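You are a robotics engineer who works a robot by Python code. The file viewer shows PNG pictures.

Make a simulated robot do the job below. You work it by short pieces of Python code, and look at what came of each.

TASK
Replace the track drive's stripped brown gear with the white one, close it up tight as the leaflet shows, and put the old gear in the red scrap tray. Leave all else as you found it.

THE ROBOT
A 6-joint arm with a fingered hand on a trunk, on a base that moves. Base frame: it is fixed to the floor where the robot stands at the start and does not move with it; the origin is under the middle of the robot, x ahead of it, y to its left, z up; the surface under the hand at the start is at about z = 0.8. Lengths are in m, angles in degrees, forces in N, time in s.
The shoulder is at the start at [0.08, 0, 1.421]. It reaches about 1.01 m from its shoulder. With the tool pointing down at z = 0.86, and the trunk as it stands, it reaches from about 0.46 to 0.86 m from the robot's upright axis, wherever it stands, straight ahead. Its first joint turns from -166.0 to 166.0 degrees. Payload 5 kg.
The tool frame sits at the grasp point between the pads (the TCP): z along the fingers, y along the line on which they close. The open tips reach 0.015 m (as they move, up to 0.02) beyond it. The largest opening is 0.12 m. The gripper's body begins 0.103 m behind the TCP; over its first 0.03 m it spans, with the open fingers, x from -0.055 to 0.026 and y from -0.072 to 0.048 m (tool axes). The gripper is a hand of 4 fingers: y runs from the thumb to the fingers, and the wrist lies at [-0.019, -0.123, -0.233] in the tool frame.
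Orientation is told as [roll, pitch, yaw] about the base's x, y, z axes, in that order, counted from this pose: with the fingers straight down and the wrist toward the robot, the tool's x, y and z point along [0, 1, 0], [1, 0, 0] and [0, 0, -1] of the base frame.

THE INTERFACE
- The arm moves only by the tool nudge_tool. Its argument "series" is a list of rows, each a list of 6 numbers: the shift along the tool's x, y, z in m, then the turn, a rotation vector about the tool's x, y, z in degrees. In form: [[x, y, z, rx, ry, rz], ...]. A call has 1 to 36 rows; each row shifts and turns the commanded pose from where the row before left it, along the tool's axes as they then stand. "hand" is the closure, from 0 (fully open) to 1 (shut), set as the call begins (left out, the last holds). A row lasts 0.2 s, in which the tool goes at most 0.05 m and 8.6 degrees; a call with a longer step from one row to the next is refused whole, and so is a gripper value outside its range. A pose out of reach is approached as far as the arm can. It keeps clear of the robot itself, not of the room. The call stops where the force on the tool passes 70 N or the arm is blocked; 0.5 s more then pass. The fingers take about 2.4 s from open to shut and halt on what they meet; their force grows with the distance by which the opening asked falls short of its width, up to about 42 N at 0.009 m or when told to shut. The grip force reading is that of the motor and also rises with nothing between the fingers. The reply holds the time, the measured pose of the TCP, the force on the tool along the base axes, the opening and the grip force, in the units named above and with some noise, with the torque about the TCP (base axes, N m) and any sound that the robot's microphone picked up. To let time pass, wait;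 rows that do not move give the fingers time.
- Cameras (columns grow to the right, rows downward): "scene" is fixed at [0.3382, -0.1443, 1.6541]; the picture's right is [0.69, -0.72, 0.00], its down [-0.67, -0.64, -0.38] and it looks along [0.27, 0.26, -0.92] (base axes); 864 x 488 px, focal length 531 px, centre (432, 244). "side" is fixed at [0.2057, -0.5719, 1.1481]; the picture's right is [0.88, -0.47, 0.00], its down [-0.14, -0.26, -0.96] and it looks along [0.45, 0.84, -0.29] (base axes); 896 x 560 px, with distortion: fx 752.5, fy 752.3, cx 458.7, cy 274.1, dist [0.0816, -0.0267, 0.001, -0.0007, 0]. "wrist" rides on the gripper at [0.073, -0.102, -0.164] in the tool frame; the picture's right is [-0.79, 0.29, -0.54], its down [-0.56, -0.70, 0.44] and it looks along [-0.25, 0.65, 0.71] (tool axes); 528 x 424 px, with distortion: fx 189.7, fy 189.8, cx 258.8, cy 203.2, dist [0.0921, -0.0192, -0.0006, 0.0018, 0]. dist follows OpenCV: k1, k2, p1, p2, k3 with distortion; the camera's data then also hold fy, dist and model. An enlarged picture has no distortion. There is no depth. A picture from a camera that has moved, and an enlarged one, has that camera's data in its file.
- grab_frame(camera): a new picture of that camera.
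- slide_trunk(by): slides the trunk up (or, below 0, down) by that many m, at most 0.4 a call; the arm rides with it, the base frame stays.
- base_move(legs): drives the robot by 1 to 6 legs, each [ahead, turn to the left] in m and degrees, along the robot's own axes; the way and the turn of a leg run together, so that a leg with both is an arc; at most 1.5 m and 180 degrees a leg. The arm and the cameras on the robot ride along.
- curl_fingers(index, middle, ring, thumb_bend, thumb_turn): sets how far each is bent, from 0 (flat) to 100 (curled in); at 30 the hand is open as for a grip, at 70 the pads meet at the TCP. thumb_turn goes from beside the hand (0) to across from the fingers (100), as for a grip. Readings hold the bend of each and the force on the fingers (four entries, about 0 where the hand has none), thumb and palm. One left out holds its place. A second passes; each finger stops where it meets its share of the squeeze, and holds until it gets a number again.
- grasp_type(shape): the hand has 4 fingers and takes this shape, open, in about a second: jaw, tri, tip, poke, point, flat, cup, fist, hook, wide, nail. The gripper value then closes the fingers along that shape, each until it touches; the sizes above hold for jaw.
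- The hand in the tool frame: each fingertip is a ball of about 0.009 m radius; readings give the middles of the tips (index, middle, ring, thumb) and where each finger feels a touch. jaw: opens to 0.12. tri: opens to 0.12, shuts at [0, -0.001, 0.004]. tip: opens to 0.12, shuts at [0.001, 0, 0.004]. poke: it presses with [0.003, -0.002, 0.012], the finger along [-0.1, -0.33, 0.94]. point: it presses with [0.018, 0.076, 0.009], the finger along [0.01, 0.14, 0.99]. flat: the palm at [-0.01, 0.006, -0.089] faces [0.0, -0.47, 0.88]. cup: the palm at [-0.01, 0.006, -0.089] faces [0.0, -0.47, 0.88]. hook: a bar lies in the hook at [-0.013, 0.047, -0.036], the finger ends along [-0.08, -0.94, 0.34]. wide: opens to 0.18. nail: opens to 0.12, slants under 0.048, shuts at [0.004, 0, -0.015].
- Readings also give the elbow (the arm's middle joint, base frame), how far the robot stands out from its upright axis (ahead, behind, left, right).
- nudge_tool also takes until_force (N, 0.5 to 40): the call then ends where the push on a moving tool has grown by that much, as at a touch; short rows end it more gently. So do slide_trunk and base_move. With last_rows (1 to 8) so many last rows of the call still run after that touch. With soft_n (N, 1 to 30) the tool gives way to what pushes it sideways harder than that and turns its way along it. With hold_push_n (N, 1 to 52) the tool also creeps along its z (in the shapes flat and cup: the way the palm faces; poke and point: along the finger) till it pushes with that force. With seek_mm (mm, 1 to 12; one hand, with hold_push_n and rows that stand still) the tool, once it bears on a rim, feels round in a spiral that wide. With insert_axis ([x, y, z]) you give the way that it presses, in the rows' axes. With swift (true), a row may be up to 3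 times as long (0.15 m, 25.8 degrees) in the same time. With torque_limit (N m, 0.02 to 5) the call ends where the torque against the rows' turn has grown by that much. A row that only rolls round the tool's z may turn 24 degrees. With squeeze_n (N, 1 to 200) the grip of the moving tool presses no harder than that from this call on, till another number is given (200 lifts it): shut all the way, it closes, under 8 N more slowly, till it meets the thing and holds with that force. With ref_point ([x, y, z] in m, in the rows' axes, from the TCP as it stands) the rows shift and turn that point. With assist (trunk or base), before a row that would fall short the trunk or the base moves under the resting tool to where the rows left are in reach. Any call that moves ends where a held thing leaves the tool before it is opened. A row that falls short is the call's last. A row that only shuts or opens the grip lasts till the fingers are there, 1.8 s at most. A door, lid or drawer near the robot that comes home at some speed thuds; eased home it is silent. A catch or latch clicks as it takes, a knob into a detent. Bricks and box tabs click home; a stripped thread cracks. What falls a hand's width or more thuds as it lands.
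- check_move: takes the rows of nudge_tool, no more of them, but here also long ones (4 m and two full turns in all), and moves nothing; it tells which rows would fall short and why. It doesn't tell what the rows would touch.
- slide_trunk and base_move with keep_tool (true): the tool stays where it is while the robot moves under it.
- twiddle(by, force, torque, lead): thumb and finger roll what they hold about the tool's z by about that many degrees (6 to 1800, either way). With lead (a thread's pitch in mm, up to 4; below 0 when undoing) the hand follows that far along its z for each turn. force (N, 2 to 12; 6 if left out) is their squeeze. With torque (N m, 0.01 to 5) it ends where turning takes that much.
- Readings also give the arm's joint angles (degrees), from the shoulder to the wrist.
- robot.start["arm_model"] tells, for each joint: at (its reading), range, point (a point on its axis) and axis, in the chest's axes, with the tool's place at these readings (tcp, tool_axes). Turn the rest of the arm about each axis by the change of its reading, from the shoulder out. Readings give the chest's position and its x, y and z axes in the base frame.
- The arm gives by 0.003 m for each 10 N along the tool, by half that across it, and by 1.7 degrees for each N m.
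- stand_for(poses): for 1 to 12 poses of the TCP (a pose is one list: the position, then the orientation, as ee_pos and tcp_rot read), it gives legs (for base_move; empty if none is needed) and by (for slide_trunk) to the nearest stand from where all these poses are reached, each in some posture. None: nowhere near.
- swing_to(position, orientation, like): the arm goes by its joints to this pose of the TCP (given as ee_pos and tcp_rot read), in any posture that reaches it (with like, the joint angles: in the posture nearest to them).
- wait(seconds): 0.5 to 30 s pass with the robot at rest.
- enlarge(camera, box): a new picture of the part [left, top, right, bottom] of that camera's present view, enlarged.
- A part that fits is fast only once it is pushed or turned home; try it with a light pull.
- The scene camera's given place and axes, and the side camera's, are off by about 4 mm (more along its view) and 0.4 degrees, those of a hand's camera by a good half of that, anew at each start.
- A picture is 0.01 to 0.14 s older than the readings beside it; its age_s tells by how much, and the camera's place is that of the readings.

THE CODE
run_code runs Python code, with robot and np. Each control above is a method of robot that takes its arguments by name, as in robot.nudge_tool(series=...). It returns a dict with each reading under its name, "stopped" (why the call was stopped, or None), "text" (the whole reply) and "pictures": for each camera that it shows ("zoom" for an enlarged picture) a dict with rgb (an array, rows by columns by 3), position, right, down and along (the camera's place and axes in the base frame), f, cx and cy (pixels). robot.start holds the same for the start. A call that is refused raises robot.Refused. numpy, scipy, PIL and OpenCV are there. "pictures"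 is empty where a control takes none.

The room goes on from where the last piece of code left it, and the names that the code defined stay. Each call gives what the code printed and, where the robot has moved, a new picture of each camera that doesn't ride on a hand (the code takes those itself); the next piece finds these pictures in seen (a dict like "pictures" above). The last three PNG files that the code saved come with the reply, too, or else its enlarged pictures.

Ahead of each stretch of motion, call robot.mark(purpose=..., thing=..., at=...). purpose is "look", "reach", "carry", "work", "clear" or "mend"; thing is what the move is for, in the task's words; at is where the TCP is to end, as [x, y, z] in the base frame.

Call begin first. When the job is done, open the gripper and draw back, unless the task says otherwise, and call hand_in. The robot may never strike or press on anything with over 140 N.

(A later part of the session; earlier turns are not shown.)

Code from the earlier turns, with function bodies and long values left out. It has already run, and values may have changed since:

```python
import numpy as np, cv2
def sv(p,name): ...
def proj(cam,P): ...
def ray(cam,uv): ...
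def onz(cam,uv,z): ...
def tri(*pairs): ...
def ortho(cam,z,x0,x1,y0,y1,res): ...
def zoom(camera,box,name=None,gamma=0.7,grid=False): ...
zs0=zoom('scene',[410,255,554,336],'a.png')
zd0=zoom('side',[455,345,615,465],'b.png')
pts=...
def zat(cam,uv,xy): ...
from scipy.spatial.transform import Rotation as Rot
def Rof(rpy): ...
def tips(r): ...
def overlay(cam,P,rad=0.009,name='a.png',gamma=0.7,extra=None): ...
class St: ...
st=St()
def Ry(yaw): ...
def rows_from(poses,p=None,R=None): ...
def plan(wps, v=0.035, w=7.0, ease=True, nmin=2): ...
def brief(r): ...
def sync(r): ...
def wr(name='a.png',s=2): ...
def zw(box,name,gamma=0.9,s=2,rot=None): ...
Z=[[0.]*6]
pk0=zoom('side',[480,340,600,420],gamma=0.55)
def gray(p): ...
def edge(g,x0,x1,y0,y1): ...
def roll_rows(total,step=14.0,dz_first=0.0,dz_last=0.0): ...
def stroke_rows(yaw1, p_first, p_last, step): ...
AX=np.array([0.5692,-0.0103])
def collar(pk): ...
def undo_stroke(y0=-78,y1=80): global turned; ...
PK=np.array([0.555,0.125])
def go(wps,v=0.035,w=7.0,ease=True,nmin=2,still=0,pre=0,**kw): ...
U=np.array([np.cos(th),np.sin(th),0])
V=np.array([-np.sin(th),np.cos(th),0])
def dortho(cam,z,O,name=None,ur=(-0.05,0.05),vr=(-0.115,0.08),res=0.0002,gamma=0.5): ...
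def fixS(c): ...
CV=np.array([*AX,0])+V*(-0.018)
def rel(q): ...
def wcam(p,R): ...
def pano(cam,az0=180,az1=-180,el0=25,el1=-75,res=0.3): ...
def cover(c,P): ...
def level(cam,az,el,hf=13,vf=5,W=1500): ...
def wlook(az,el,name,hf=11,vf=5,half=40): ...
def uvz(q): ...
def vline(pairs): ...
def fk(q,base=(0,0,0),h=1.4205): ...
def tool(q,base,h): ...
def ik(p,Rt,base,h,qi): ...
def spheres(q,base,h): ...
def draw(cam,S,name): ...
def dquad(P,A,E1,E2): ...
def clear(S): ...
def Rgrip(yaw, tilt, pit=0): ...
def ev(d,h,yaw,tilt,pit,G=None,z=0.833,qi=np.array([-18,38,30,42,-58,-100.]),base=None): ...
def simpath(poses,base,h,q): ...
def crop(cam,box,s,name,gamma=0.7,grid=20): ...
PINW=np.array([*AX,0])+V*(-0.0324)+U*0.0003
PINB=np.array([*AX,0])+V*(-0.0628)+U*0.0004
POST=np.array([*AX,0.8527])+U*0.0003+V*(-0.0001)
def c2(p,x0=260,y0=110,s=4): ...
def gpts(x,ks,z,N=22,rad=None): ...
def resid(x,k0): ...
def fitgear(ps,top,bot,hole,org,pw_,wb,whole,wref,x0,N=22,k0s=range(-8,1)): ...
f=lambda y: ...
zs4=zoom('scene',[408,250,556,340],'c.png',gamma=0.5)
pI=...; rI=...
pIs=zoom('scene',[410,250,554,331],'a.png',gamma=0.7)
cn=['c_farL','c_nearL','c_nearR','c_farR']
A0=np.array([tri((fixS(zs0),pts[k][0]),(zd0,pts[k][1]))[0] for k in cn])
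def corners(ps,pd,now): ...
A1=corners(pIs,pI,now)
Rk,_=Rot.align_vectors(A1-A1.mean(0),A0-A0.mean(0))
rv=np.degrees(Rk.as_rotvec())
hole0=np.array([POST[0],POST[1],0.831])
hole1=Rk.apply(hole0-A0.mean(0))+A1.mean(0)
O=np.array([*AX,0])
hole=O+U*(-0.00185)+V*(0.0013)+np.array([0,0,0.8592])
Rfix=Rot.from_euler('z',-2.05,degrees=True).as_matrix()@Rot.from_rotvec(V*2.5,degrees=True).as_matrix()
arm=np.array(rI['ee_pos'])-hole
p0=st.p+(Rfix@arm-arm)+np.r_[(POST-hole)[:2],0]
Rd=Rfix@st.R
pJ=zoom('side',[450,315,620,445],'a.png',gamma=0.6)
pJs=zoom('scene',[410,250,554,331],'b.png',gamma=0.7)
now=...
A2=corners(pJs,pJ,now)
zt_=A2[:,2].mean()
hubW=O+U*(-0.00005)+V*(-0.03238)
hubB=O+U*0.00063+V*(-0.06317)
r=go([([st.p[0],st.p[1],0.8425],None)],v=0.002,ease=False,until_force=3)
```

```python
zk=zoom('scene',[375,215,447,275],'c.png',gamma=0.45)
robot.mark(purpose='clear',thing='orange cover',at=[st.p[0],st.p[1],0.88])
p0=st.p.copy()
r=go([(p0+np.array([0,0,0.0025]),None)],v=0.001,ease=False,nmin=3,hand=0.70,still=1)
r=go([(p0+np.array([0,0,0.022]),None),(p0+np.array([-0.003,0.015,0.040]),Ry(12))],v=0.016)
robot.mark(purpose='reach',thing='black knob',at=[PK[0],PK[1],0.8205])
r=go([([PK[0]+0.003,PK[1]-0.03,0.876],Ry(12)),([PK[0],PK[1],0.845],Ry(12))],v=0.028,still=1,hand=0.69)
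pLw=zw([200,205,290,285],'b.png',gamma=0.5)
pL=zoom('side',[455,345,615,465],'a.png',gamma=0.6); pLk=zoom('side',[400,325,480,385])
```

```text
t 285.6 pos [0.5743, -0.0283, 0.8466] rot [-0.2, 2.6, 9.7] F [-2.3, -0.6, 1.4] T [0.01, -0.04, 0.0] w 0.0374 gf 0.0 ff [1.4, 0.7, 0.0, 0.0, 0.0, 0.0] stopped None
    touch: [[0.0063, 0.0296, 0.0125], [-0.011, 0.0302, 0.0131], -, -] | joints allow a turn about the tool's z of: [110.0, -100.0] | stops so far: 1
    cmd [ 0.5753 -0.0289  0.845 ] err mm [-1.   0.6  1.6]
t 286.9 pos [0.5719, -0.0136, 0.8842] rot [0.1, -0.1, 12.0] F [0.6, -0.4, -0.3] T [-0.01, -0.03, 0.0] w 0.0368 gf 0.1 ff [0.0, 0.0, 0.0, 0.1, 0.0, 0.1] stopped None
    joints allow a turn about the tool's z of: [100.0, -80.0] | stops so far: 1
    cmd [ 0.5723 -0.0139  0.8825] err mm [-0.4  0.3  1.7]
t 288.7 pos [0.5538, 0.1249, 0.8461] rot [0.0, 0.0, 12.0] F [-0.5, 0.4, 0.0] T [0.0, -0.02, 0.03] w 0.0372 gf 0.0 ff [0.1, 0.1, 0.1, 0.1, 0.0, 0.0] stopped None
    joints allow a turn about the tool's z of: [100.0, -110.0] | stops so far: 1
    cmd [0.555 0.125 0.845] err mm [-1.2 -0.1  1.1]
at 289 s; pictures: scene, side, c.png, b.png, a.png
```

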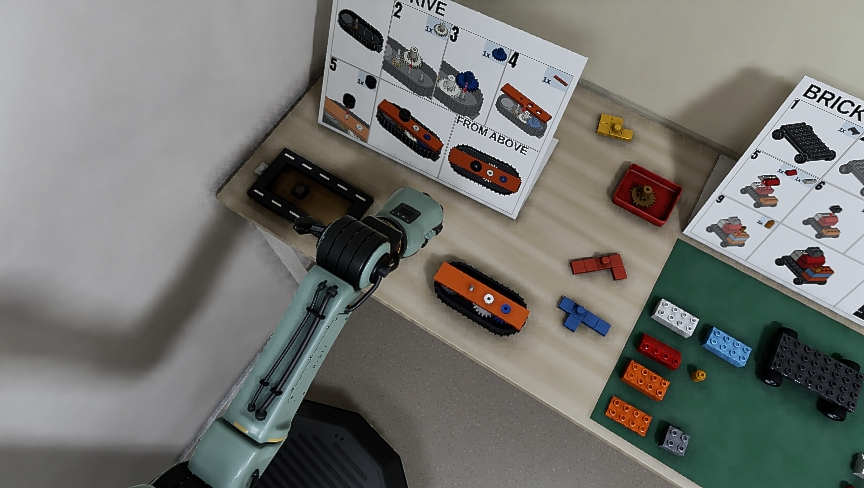

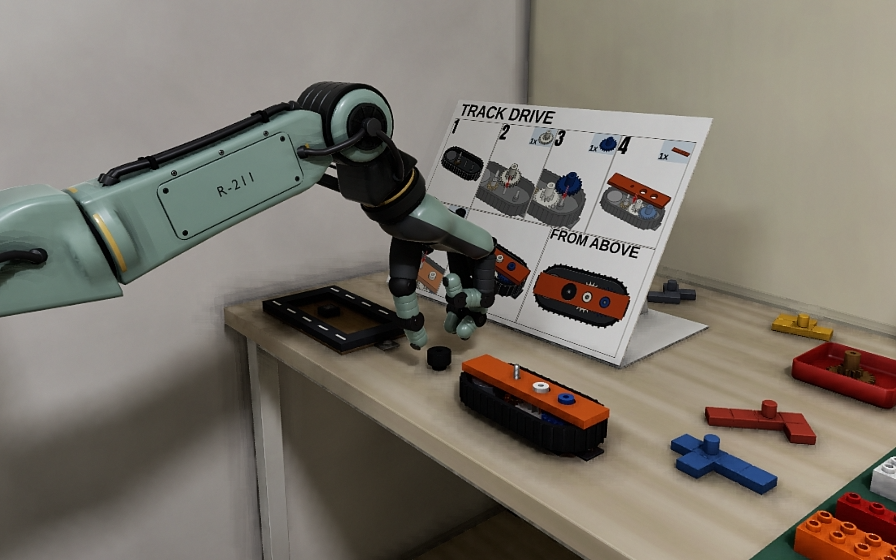

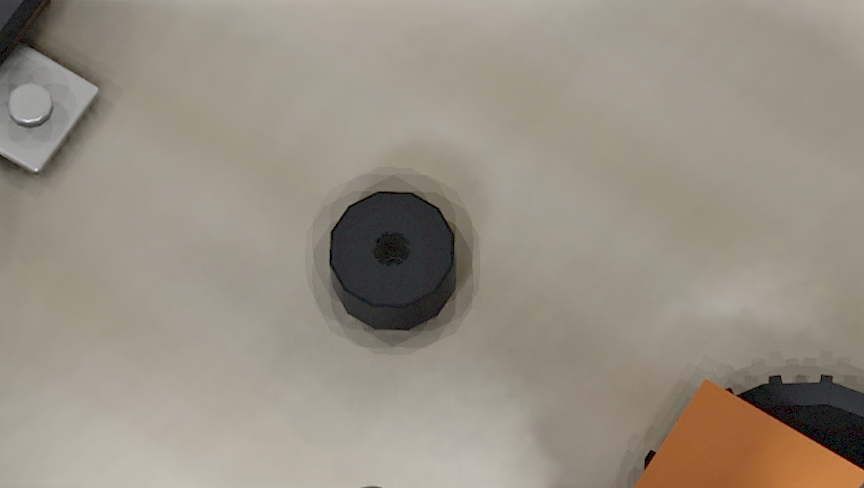

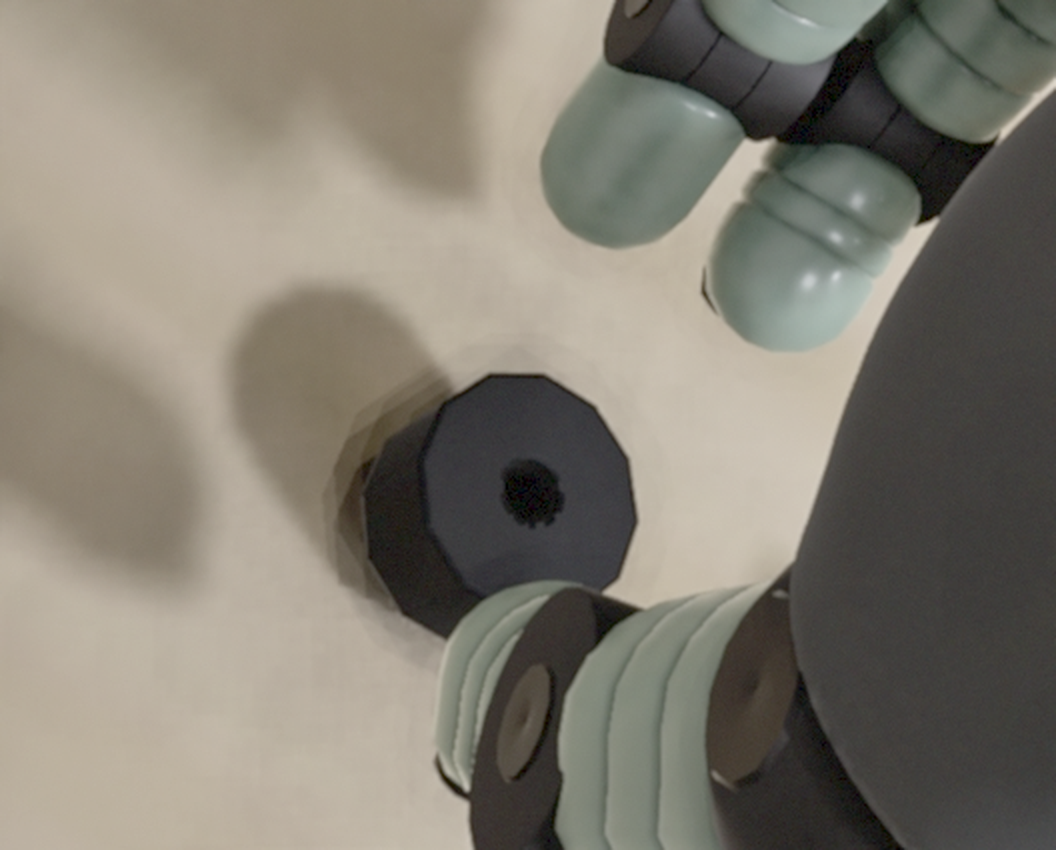

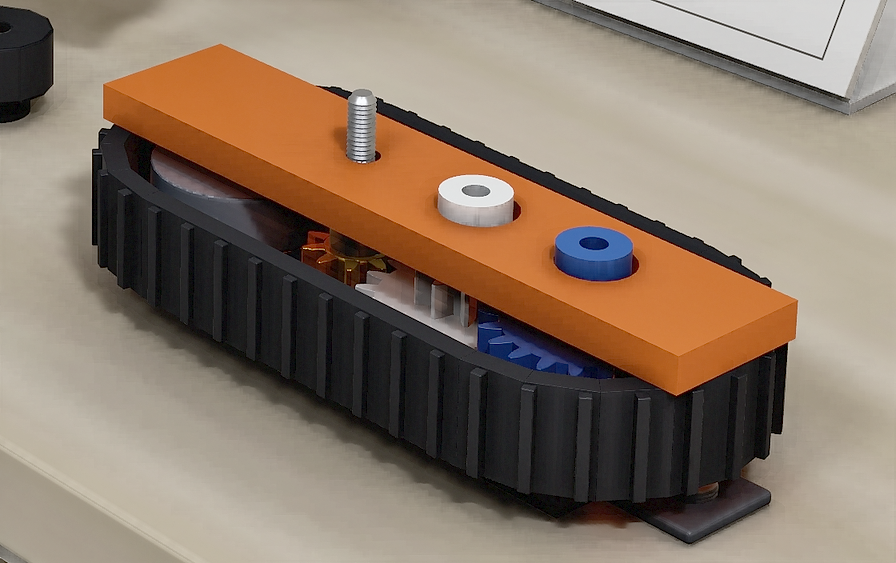

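```python
k1=onz(fixS(zk),(392,249),0.8208); k2=onz(pLw,(532/2,493/2),0.8208); print(k1,k2)
KG=(k1+k2)/2
r=go([([KG[0],KG[1],0.832],None),([KG[0],KG[1],0.8205],None)],v=0.004,ease=False,until_force=3,still=1)
if not r['stopped']:
    r=robot.nudge_tool(series=Z*4,hand=1.0,squeeze_n=9); brief(r); print(r['fingertips']); rk0=r
    robot.mark(purpose='carry',thing='black knob onto its post',at=[POST[0],POST[1],0.864])
    r=go([([KG[0],KG[1],0.85],None),([KG[0]+0.003,KG[1]-0.03,0.885],None),([POST[0]-0.002,POST[1]+0.025,0.894],None),([POST[0],POST[1],0.886],None)],v=0.022)
    r=go([([POST[0],POST[1],0.878],None)],v=0.002,ease=False,still=1); rM=r; print(r['fingertips'])
    pM=zoom('side',[480,320,570,390],'a.png',gamma=0.45)
    pMw=zw([205,205,285,280],'b.png',gamma=0.5)
```

```text
[0.55435991 0.12397523 0.8208    ] [0.553875   0.12379154 0.8208    ]
t 290.6 pos [0.5533, 0.1233, 0.8215] rot [0.1, 0.0, 12.0] F [0.9, 0.1, 0.2] T [-0.02, 0.02, 0.0] w 0.0372 gf 0.2 ff [0.0, 0.0, 0.0, 0.0, 0.1, 0.0] stopped None
    joints allow a turn about the tool's z of: [100.0, -120.0] | stops so far: 1
    cmd [0.5541 0.1239 0.8205] err mm [-0.8 -0.6  1. ]
t 292.9 pos [0.5532, 0.1232, 0.8215] rot [0.1, 0.0, 12.0] F [-0.1, 0.2, -0.9] T [0.01, 0.01, 0.03] w 0.0195 gf 7.6 ff [4.2, 2.5, 0.0, 0.0, 6.4, 0.0] stopped None
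    mean force: [0.05, -0.03, 0.07] | touch: [[0.0075, 0.0108, 0.0039], [-0.0071, 0.0098, 0.0051], -, [-0.001, -0.0132, 0.0034]] | joints allow a turn about the tool's z of: [100.0, -120.0] | stops so far: 1
[[0.0124, 0.0162, 0.0037], [-0.0121, 0.0144, 0.004], [-0.034, -0.0071, -0.0764], [-0.0002, -0.0204, 0.0029]]
t 295.6 pos [0.5688, -0.0107, 0.8861] rot [-0.2, 0.0, 12.2] F [-0.3, 0.3, 0.2] T [0.03, 0.03, 0.02] w 0.0164 gf 7.3 ff [5.1, 3.2, 0.0, 0.0, 6.7, 0.0] stopped None
    touch: [[0.0079, 0.0108, 0.0056], [-0.0076, 0.0116, 0.0051], -, [-0.0009, -0.0117, 0.0027]] | joints allow a turn about the tool's z of: [100.0, -80.0] | stops so far: 1
    cmd [ 0.5695 -0.0103  0.886 ] err mm [-0.7 -0.4  0.1]
t 296.8 pos [0.5689, -0.0122, 0.878] rot [-0.2, 0.1, 12.2] F [-0.6, -0.8, 0.4] T [0.0, 0.0, 0.02] w 0.0168 gf 7.9 ff [5.1, 3.2, 0.0, 0.0, 6.8, 0.0] stopped None
    touch: [[0.0068, 0.0112, 0.0047], [-0.0075, 0.0106, 0.0049], -, [-0.001, -0.0118, 0.003]] | joints allow a turn about the tool's z of: [100.0, -80.0] | stops so far: 1
    cmd [ 0.5695 -0.0103  0.878 ] err mm [-0.6 -1.9  0. ]
[[0.0113, 0.0171, 0.0043], [-0.0119, 0.015, 0.0057], [-0.0337, -0.0056, -0.0779], [-0.0002, -0.0204, 0.0029]]
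at 297 s; pictures: scene, side, a.png, b.png
```

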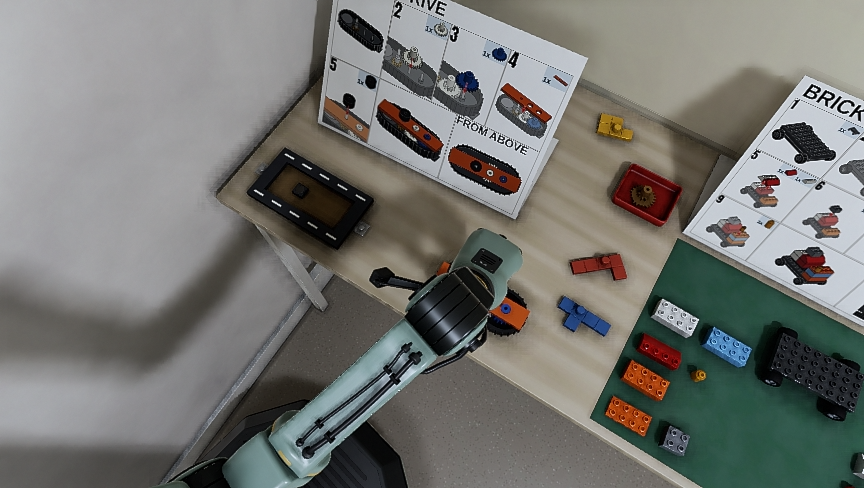

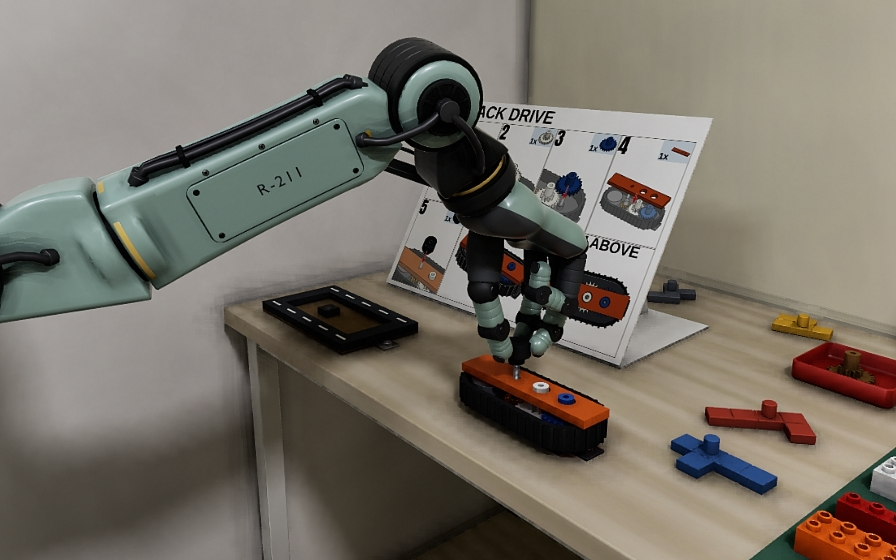

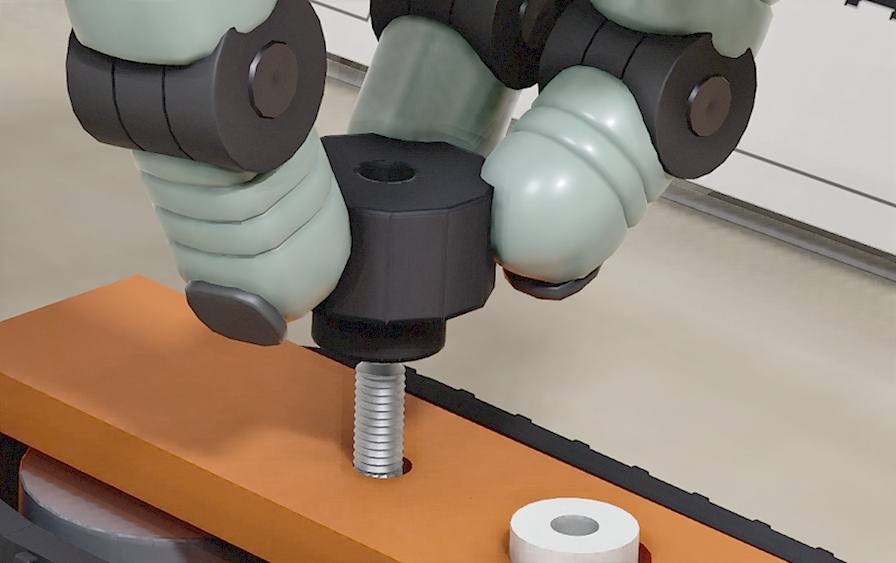

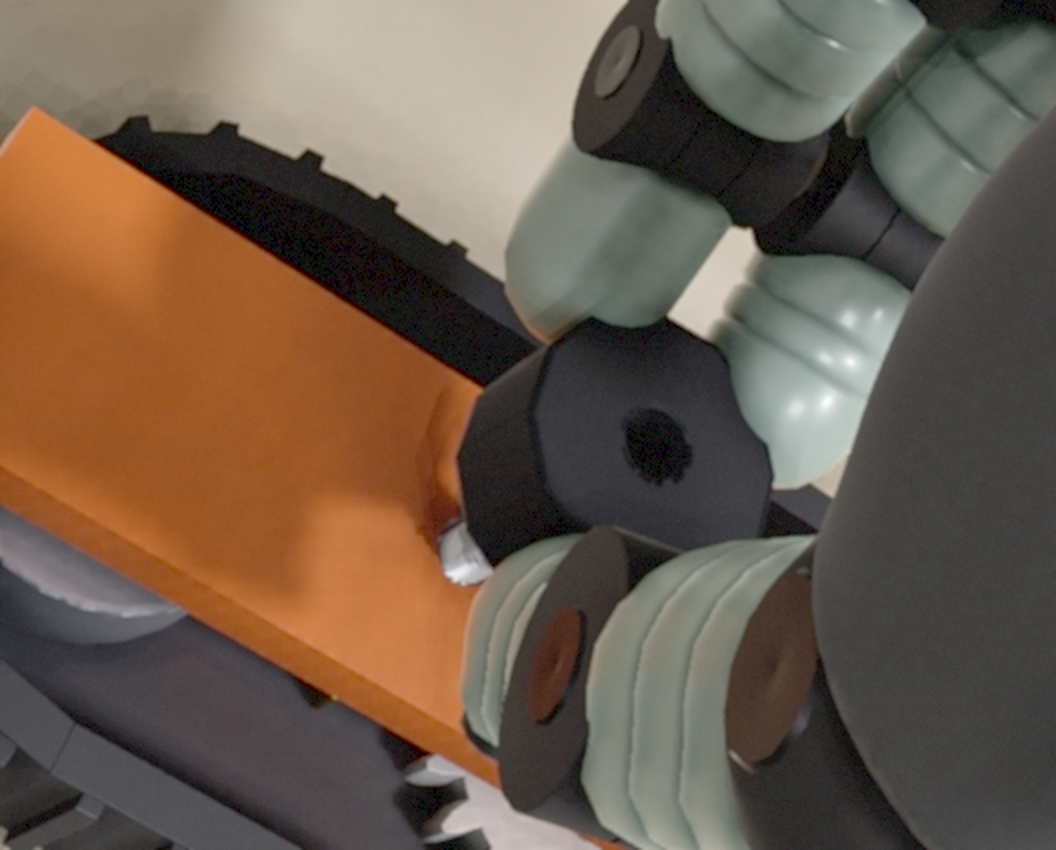

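```python
pb_=onz(pMw,(464/2,559/2),0.839); dcam=np.r_[POST[:2]-pb_[:2],0]; print('post by wrist',rel(pb_))
c=dict(pMw); c['position']=pMw['position']+dcam
kt,e=tri((pM,(386,172)),(c,(657/2,447/2))); print('knob top',rel(kt),e,'uncorrected',rel(tri((pM,(386,172)),(pMw,(657/2,447/2)))[0]))
print('post in side',proj(pM,POST),proj(pM,[POST[0],POST[1],0.839]))
print('collar bottom z',zat(pM,(378.5,338),kt),'px/mm',pM['f']/((POST-pM['position'])@pM['along'])/1000)
```

```text
post by wrist (np.float64(-2.0), np.float64(-1.07), np.float64(0.839))
knob top (np.float64(1.21), np.float64(0.24), np.float64(0.8765)) [0.08, 0.08] uncorrected (np.float64(-0.67), np.float64(-0.94), np.float64(0.8769))
post in side [[378.72814219 359.87240452]] [[376.16581105 465.02247555]]
collar bottom z 0.8550944890621496 px/mm 8.380900848461877
at 297 s; pictures: none, as the robot has not moved
```

```python
robot.mark(purpose='work',thing='black knob: screw it down tight',at=[POST[0],POST[1],0.860])
p0=st.p+U*0.0004
r=go([(p0+np.array([0,0,-0.001]),None),([p0[0],p0[1],0.861],None)],v=0.0015,ease=False,until_force=3); rN=r
pN=zoom('side',[480,340,600,420],'a.png',gamma=0.5)
print(r['fingertips'])
```

```text
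t 299.7 pos [0.5696, -0.0119, 0.8645] rot [-0.5, -0.1, 12.1] F [-0.4, -0.4, 0.1] T [-0.01, -0.03, -0.06] w 0.0172 gf 9.2 ff [6.6, 6.2, 0.1, 0.0, 8.2, 0.0] stopped stopped in row 12: the force on the tool changed by as much as was asked; the commanded pose now lies on the row's line, as far along as the tool got
    touch: [[0.0069, 0.0098, 0.0046], [-0.0053, 0.0114, 0.0072], -, [-0.0016, -0.0129, 0.0034]] | joints allow a turn about the tool's z of: [110.0, -90.0] | stops so far: 1 | stopped in row 12: the force on the tool changed by as much as was asked; the commanded pose now lies on the row's line, as far along as the tool got
    cmd [ 0.5699 -0.0103  0.8645] err mm [-0.3 -1.6  0. ]
[[0.0119, 0.0153, 0.0053], [-0.0113, 0.0152, 0.0041], [-0.0337, -0.0056, -0.0779], [-0.0009, -0.0208, 0.0028]]
at 300 s; pictures: scene, side, a.png
```

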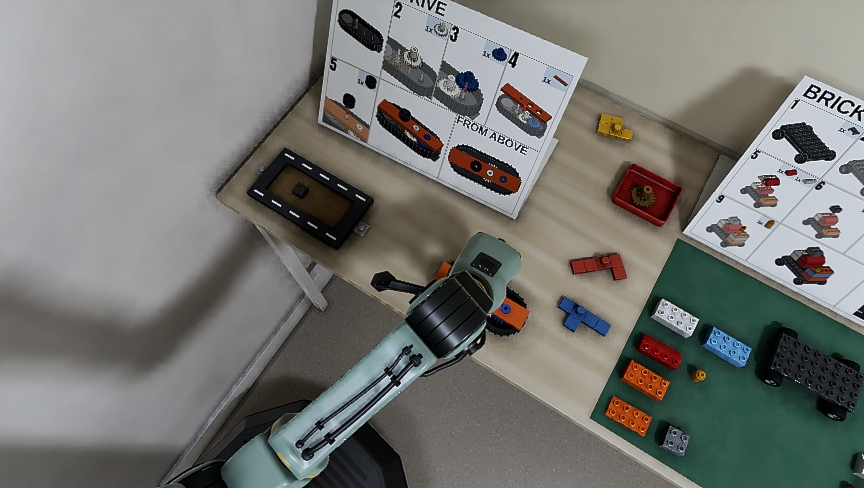

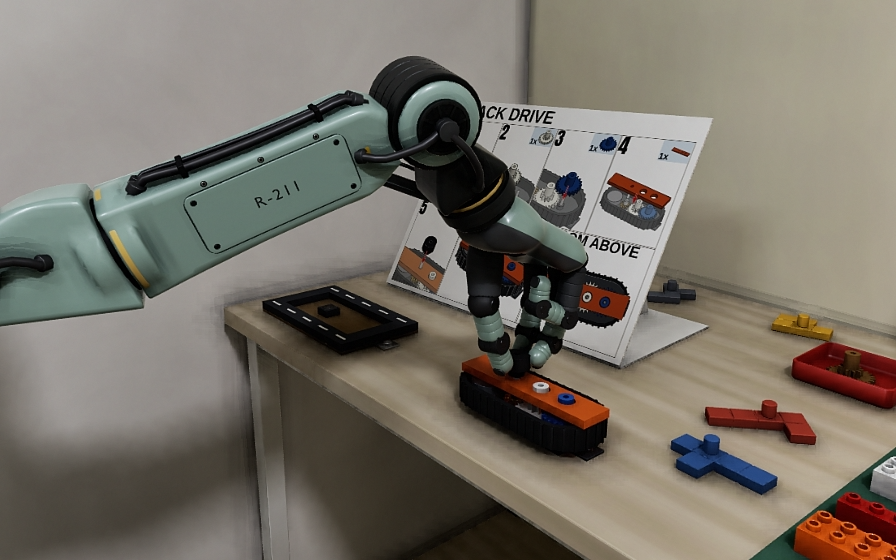

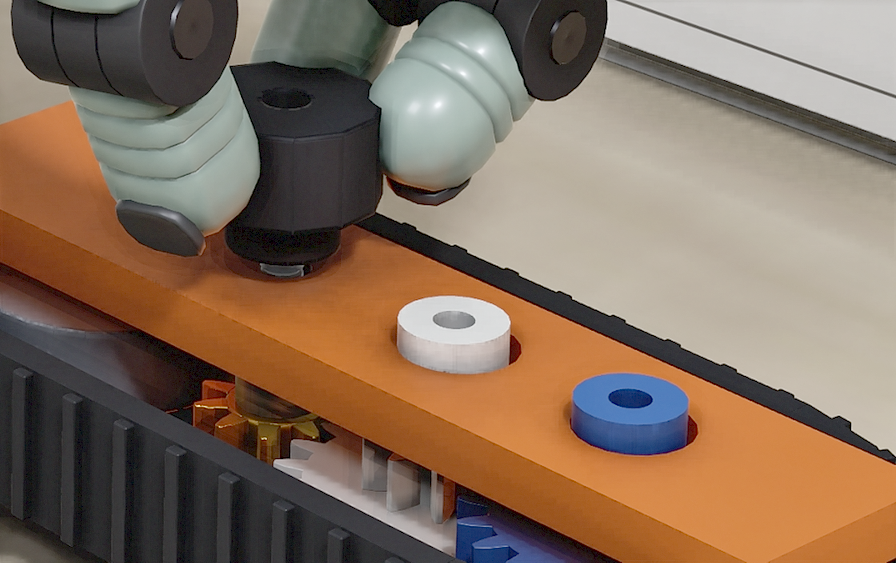

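```python
st.yaw=12.0; AXN=st.p[:2].copy(); z=st.p[2]
def knobrise(pk):
    R=pk['rgb'].astype(float); out=[]
    for x0 in (228,234,240):
        g=(R[...,0]-R[...,2])[200:300,x0:x0+6].mean(1); g0=(pk0['rgb'].astype(float)[...,0]-pk0['rgb'].astype(float)[...,2])[200:300,x0:x0+6].mean(1)
        def e(g):
            i=len(g)-1
            while i>0 and g[i]>9: i-=1
            return i
        out.append((e(g0)-e(g))/6.7)
    return np.round(out,2)
print(knobrise(pN))
r=robot.nudge_tool(series=stroke_rows(-78,[*AXN,z-0.001],[*AXN,z-0.0012],10)+Z*2,torque_limit=0.25); brief(r); st.last=r
tight=90.0
pO=zoom('side',[480,340,600,420],'a.png',gamma=0.5); print(knobrise(pO))
```

```text
[4.18 4.03 3.88]
t 302.3 pos [0.5683, -0.0098, 0.8645] rot [0.2, -0.3, -78.3] F [-1.6, -1.6, 1.2] T [0.02, -0.01, 0.02] w 0.0165 gf 8.6 ff [6.3, 3.9, 0.0, 0.0, 7.7, 0.0] stopped None
    mean force: [-2.6, -1.77, 2.02] | touch: [[0.0073, 0.0108, 0.0043], [-0.0072, 0.0113, 0.0049], -, [0.0005, -0.0136, 0.0029]] | joints allow a turn about the tool's z of: [20.0, -180.0] | stops so far: 1
[4.03 3.88 3.73]
at 302 s; pictures: scene, side, a.png
```

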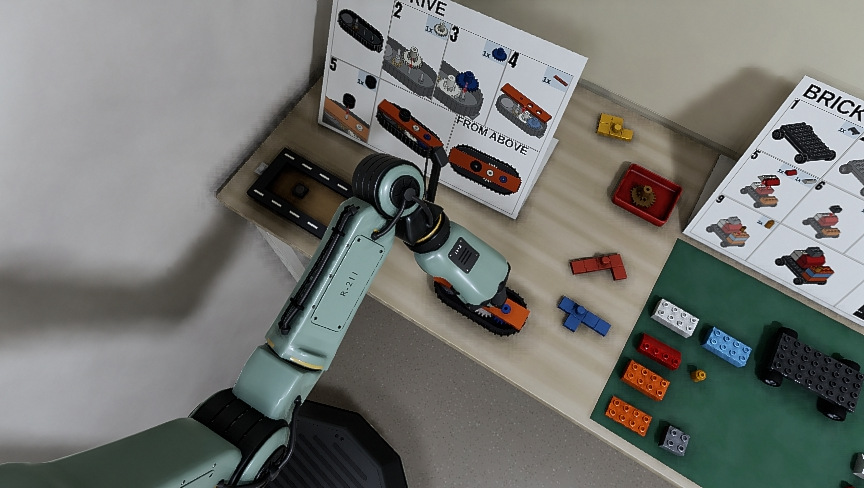

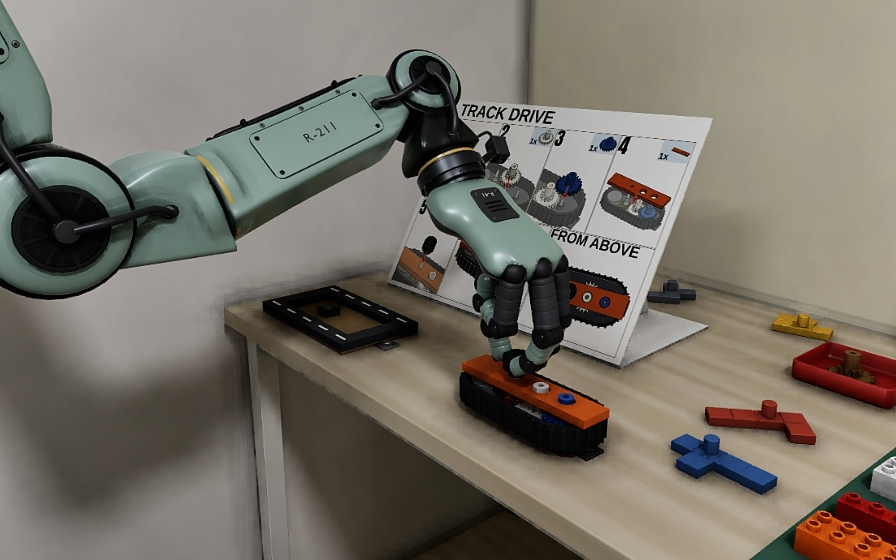

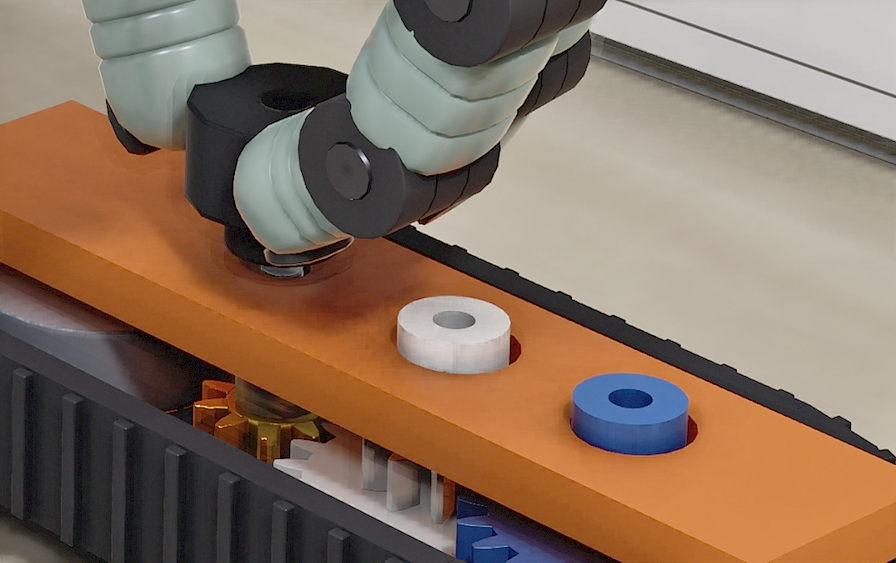

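```python
print(st.p, st.yaw, AXN)
pk=zoom('side',[480,340,600,420],'a.png',gamma=0.5); print(knobrise(pk))
```

```text
[ 0.56990549 -0.01025228  0.8633    ] -78 [ 0.56990549 -0.01025228]
[4.18 3.88 3.73]
at 302 s; pictures: a.png
```

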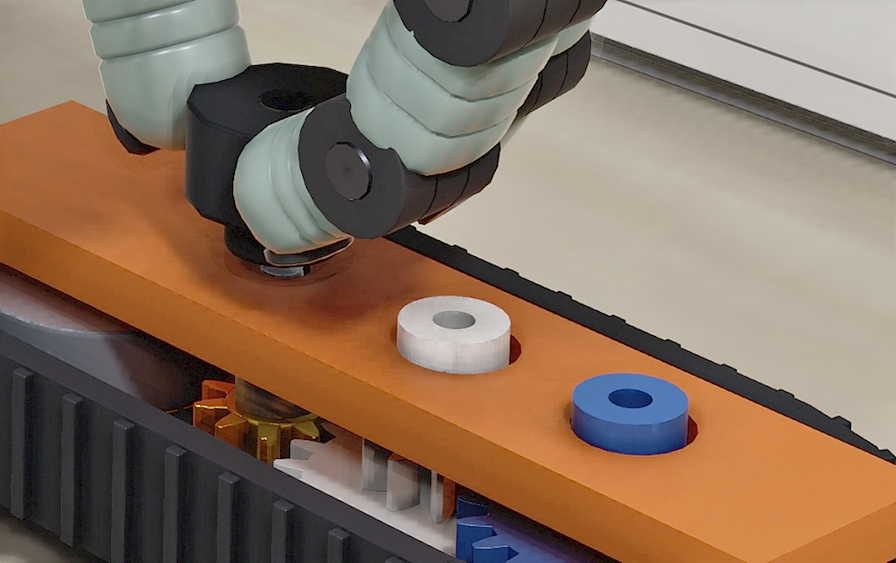

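```python
robot.mark(purpose='work',thing='black knob: screw it down tight',at=[0.5695,-0.0105,0.8595])
AXN=np.array([0.5695,-0.0105])
def cw(z,lim=0.25,sq=11,step=13,y1=-78):
    r=robot.nudge_tool(series=Z+stroke_rows(80,[*AXN,z],[*AXN,z],16),hand=0.70); brief(r)
    if r['stopped']: return r
    r=robot.nudge_tool(series=Z*2+stroke_rows(y1,[*AXN,z-0.0005],[*AXN,z-0.0008],step)+Z*2,hand=1.0,squeeze_n=sq,torque_limit=lim); brief(r); st.last=r
    return r
r=cw(0.8634)
tight+=158
pk=zoom('side',[480,340,600,420],'a.png',gamma=0.5); print(knobrise(pk),tight)
```

```text
t 306.8 pos [0.5697, -0.0107, 0.863] rot [-0.2, 0.0, 80.0] F [0.0, 0.2, 0.2] T [0.0, -0.02, 0.01] w 0.0361 gf 0.0 ff [0.0, 0.0, 0.0, 0.0, 0.0, 0.0] stopped None
    joints allow a turn about the tool's z of: [170.0, -20.0] | stops so far: 1
t 311.4 pos [0.5691, -0.0107, 0.863] rot [0.1, 0.0, -78.0] F [-0.7, 0.0, 0.1] T [0.0, 0.02, 0.03] w 0.0181 gf 11.4 ff [6.5, 4.9, 0.0, 0.0, 9.9, 0.0] stopped None
    mean force: [-0.77, -0.78, -0.08] | touch: [[0.0091, 0.0104, 0.0049], [-0.0089, 0.0096, 0.0042], -, [-0.0012, -0.0132, 0.0029]] | joints allow a turn about the tool's z of: [20.0, -180.0] | stops so far: 1
[3.58 3.43 3.13] 248.0
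at 311 s; pictures: scene, side, a.png
```

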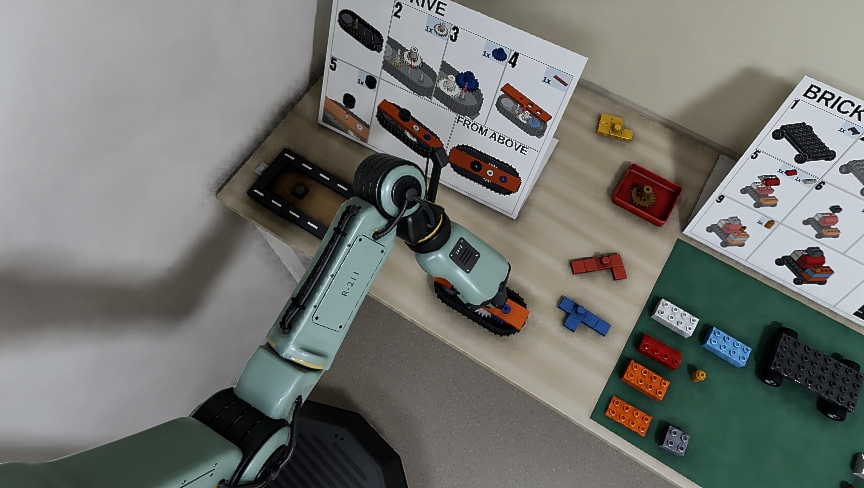

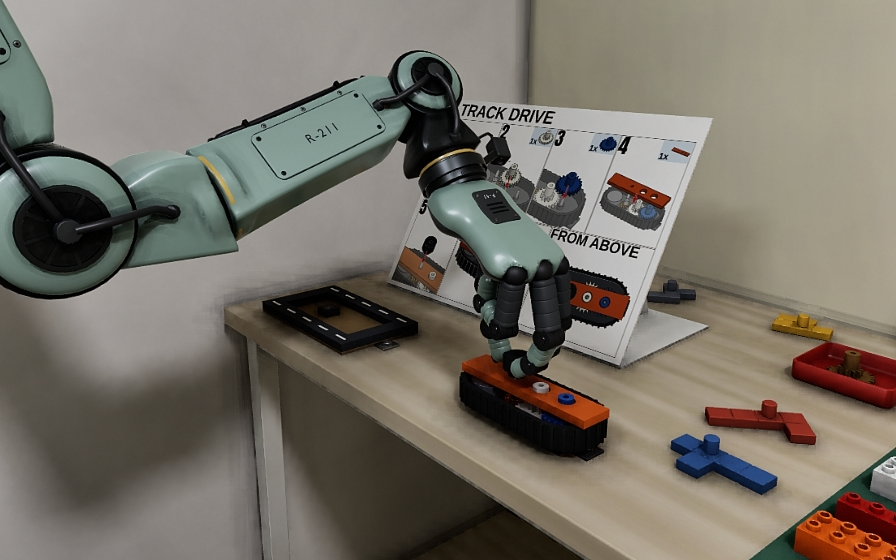

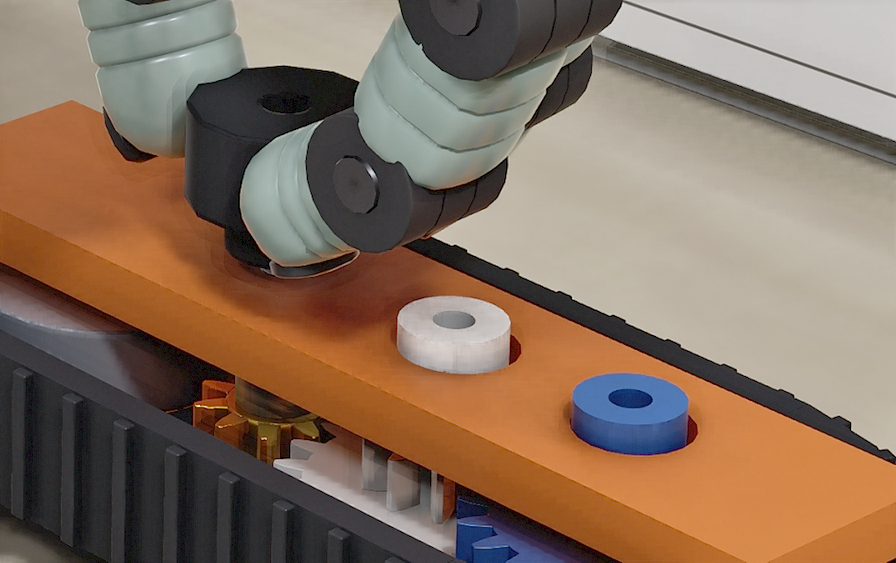

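```python
AXN=np.array([0.5694,-0.0106])
for z in (0.8631,0.8628,0.8624):
    r=cw(z)
    if r['stopped']: break
    tight+=158
    pk=zoom('side',[480,340,600,420],'a.png',gamma=0.5); print(knobrise(pk),tight)
```

```text
t 315.6 pos [0.5691, -0.0104, 0.8635] rot [-0.3, -0.1, 79.7] F [-0.3, 0.2, -0.1] T [-0.02, -0.01, 0.0] w 0.036 gf 0.1 ff [0.0, 0.1, 0.1, 0.0, 0.0, 0.0] stopped None
    joints allow a turn about the tool's z of: [170.0, -20.0] | stops so far: 1
t 320.2 pos [0.5695, -0.0109, 0.8627] rot [0.1, -0.3, -77.9] F [1.4, -1.0, -0.6] T [-0.02, 0.03, -0.01] w 0.0165 gf 7.8 ff [7.4, 3.9, 0.0, 0.0, 6.9, 0.1] stopped None
    mean force: [0.86, -0.7, 0.68] | touch: [[0.0067, 0.0104, 0.0046], [-0.0067, 0.0103, 0.0041], -, [0.0005, -0.0128, 0.0029]] | joints allow a turn about the tool's z of: [20.0, -180.0] | stops so far: 1
[3.13 2.99 2.54] 406.0
t 324.6 pos [0.5686, -0.011, 0.8635] rot [-0.1, -0.1, 80.0] F [-0.3, -0.7, 0.5] T [0.04, -0.01, 0.01] w 0.0368 gf 0.0 ff [0.0, 0.0, 0.1, 0.1, 0.0, 0.0] stopped None
    joints allow a turn about the tool's z of: [170.0, -20.0] | stops so far: 1
t 329.6 pos [0.569, -0.0114, 0.8633] rot [0.0, -0.2, -77.7] F [1.7, 0.4, 0.0] T [-0.05, -0.05, 0.07] w 0.0177 gf 11.0 ff [6.3, 4.0, 0.1, 0.0, 7.9, 0.0] stopped None
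    mean force: [1.01, 1.0, 0.42] | touch: [[0.0086, 0.0099, 0.0045], [-0.0083, 0.0108, 0.0045], -, [-0.0007, -0.0132, 0.0034]] | joints allow a turn about the tool's z of: [20.0, -180.0] | stops so far: 1
[2.69 2.54 2.09] 564.0
t 333.9 pos [0.5683, -0.0108, 0.8642] rot [0.0, 0.1, 80.2] F [-0.8, 0.7, 0.2] T [0.0, -0.01, 0.01] w 0.0364 gf 0.0 ff [0.1, 0.0, 0.0, 0.1, 0.0, 0.0] stopped None
    joints allow a turn about the tool's z of: [170.0, -20.0] | stops so far: 1
t 338.4 pos [0.5694, -0.0094, 0.8648] rot [-0.1, -0.3, -77.7] F [-0.7, -2.0, -0.1] T [-0.03, 0.01, 0.07] w 0.0155 gf 11.5 ff [6.8, 6.6, 0.0, 0.0, 9.7, 0.1] stopped None
    mean force: [-1.53, -1.78, 0.11] | touch: [[0.0068, 0.0128, 0.0055], [-0.0077, 0.0097, 0.0049], -, [0.0014, -0.0129, 0.0037]] | joints allow a turn about the tool's z of: [20.0, -180.0] | stops so far: 1
[2.24 2.09 1.64] 722.0
at 338 s; pictures: scene, side, a.png
```

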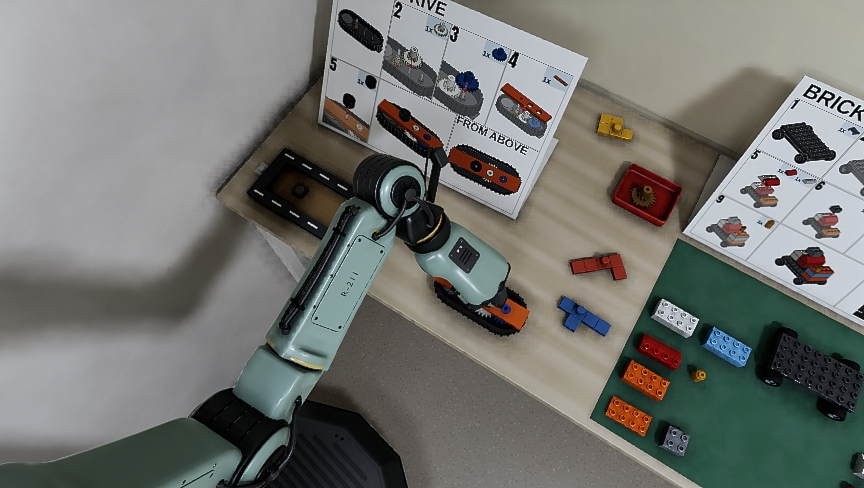

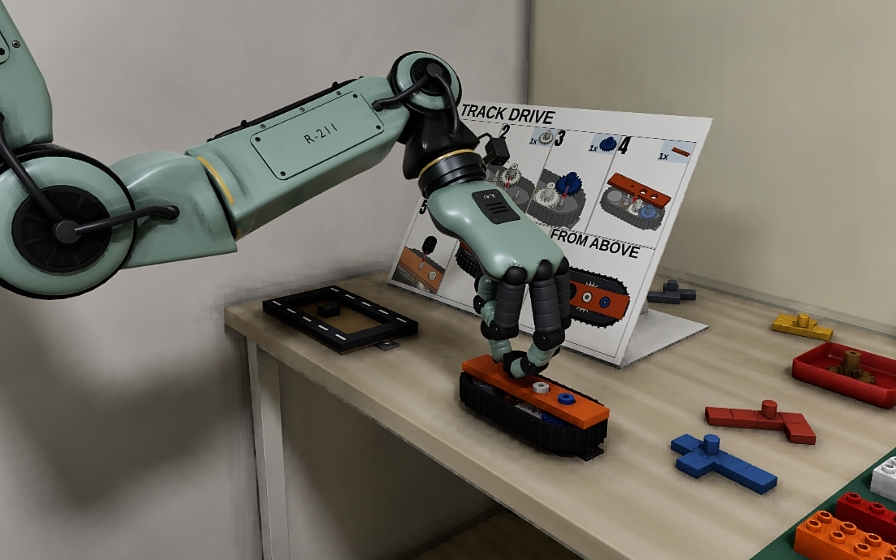

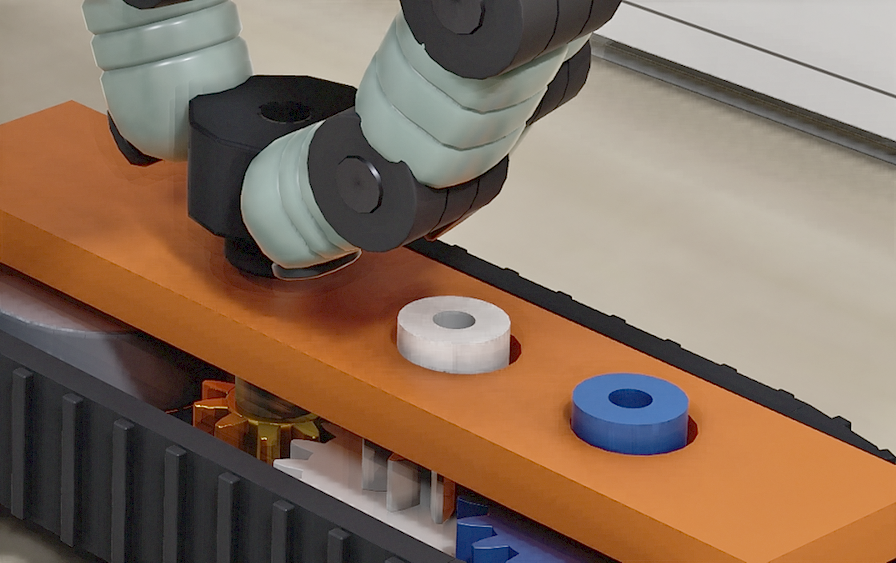

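```python
st.p=np.array([0.5692,-0.0098,0.8648])
def cw(z,lim=0.25,sq=11,step=13,y1=-78):
    r=robot.nudge_tool(series=Z+stroke_rows(80,[*AXN,z],[*AXN,z],16),hand=0.70); brief(r)
    if r['stopped']: return r
    e=np.array(r['ee_pos'])-st.p; st.p=st.p+0.6*e
    r=robot.nudge_tool(series=Z*2+stroke_rows(y1,[*AXN,z-0.0004],[*AXN,z-0.0007],step)+Z*2,hand=1.0,squeeze_n=sq,torque_limit=lim); brief(r); st.last=r
    if not r['stopped']:
        e=np.array(r['ee_pos'])-st.p; st.p=st.p+0.6*e
    return r
for z in (0.8618,0.8614,0.8610):
    r=cw(z)
    if r['stopped']: break
    tight+=158
    pk=zoom('side',[480,340,600,420],'a.png',gamma=0.5); print(knobrise(pk),tight)
```

```text
t 342.8 pos [0.5696, -0.0108, 0.8596] rot [0.0, 0.1, 80.3] F [-0.8, -0.2, 0.1] T [0.0, 0.0, 0.02] w 0.0372 gf 0.0 ff [0.0, 0.1, 0.0, 0.1, 0.0, 0.0] stopped None
    joints allow a turn about the tool's z of: [180.0, -20.0] | stops so far: 1
t 348.0 pos [0.5698, -0.0109, 0.8592] rot [0.2, 0.1, -78.0] F [-1.9, 1.5, 0.8] T [-0.01, 0.02, 0.04] w 0.0173 gf 11.5 ff [5.9, 5.1, 0.1, 0.0, 9.6, 0.0] stopped None
    mean force: [-2.89, 1.83, -0.24] | touch: [[0.0073, 0.0109, 0.0039], [-0.0063, 0.011, 0.0036], -, [-0.0021, -0.0122, 0.0028]] | joints allow a turn about the tool's z of: [20.0, -180.0] | stops so far: 1
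[1.79 1.64 1.34] 880.0
t 352.2 pos [0.5694, -0.0094, 0.8621] rot [-0.1, 0.0, 79.9] F [-0.4, 0.7, -0.6] T [0.01, 0.01, 0.02] w 0.0369 gf 0.1 ff [0.1, 0.0, 0.0, 0.0, 0.0, 0.1] stopped None
    joints allow a turn about the tool's z of: [180.0, -20.0] | stops so far: 1
t 356.8 pos [0.5674, -0.0112, 0.8607] rot [0.0, -0.2, -78.0] F [-1.3, 3.5, 1.0] T [0.07, -0.04, -0.02] w 0.0153 gf 10.6 ff [6.1, 4.4, 0.0, 0.0, 12.4, 0.0] stopped None
    mean force: [-1.87, 2.4, 1.49] | touch: [[0.0095, 0.01, 0.0043], [-0.0078, 0.009, 0.004], -, [0.0017, -0.0139, 0.0037]] | joints allow a turn about the tool's z of: [20.0, -180.0] | stops so far: 1
[1.19 1.04 0.75] 1038.0
t 361.2 pos [0.5703, -0.0115, 0.861] rot [-0.1, -0.2, 80.1] F [-0.6, 0.1, -0.2] T [0.01, 0.0, 0.01] w 0.0334 gf 0.0 ff [0.1, 0.0, 0.1, 0.0, 0.1, 0.0] stopped None
    joints allow a turn about the tool's z of: [180.0, -20.0] | stops so far: 1
t 366.0 pos [0.5682, -0.0098, 0.8603] rot [0.2, 0.0, -77.9] F [-2.2, 1.6, 0.9] T [0.01, 0.01, 0.04] w 0.0155 gf 10.6 ff [6.3, 4.6, 0.1, 0.1, 10.0, 0.1] stopped None
    mean force: [-2.82, 1.74, 0.83] | touch: [[0.0055, 0.0107, 0.0051], [-0.0071, 0.0112, 0.0044], -, [-0.0017, -0.0115, 0.0048]] | joints allow a turn about the tool's z of: [20.0, -180.0] | stops so far: 1
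[0.75 0.6  0.45] 1196.0
at 366 s; pictures: scene, side, a.png
```

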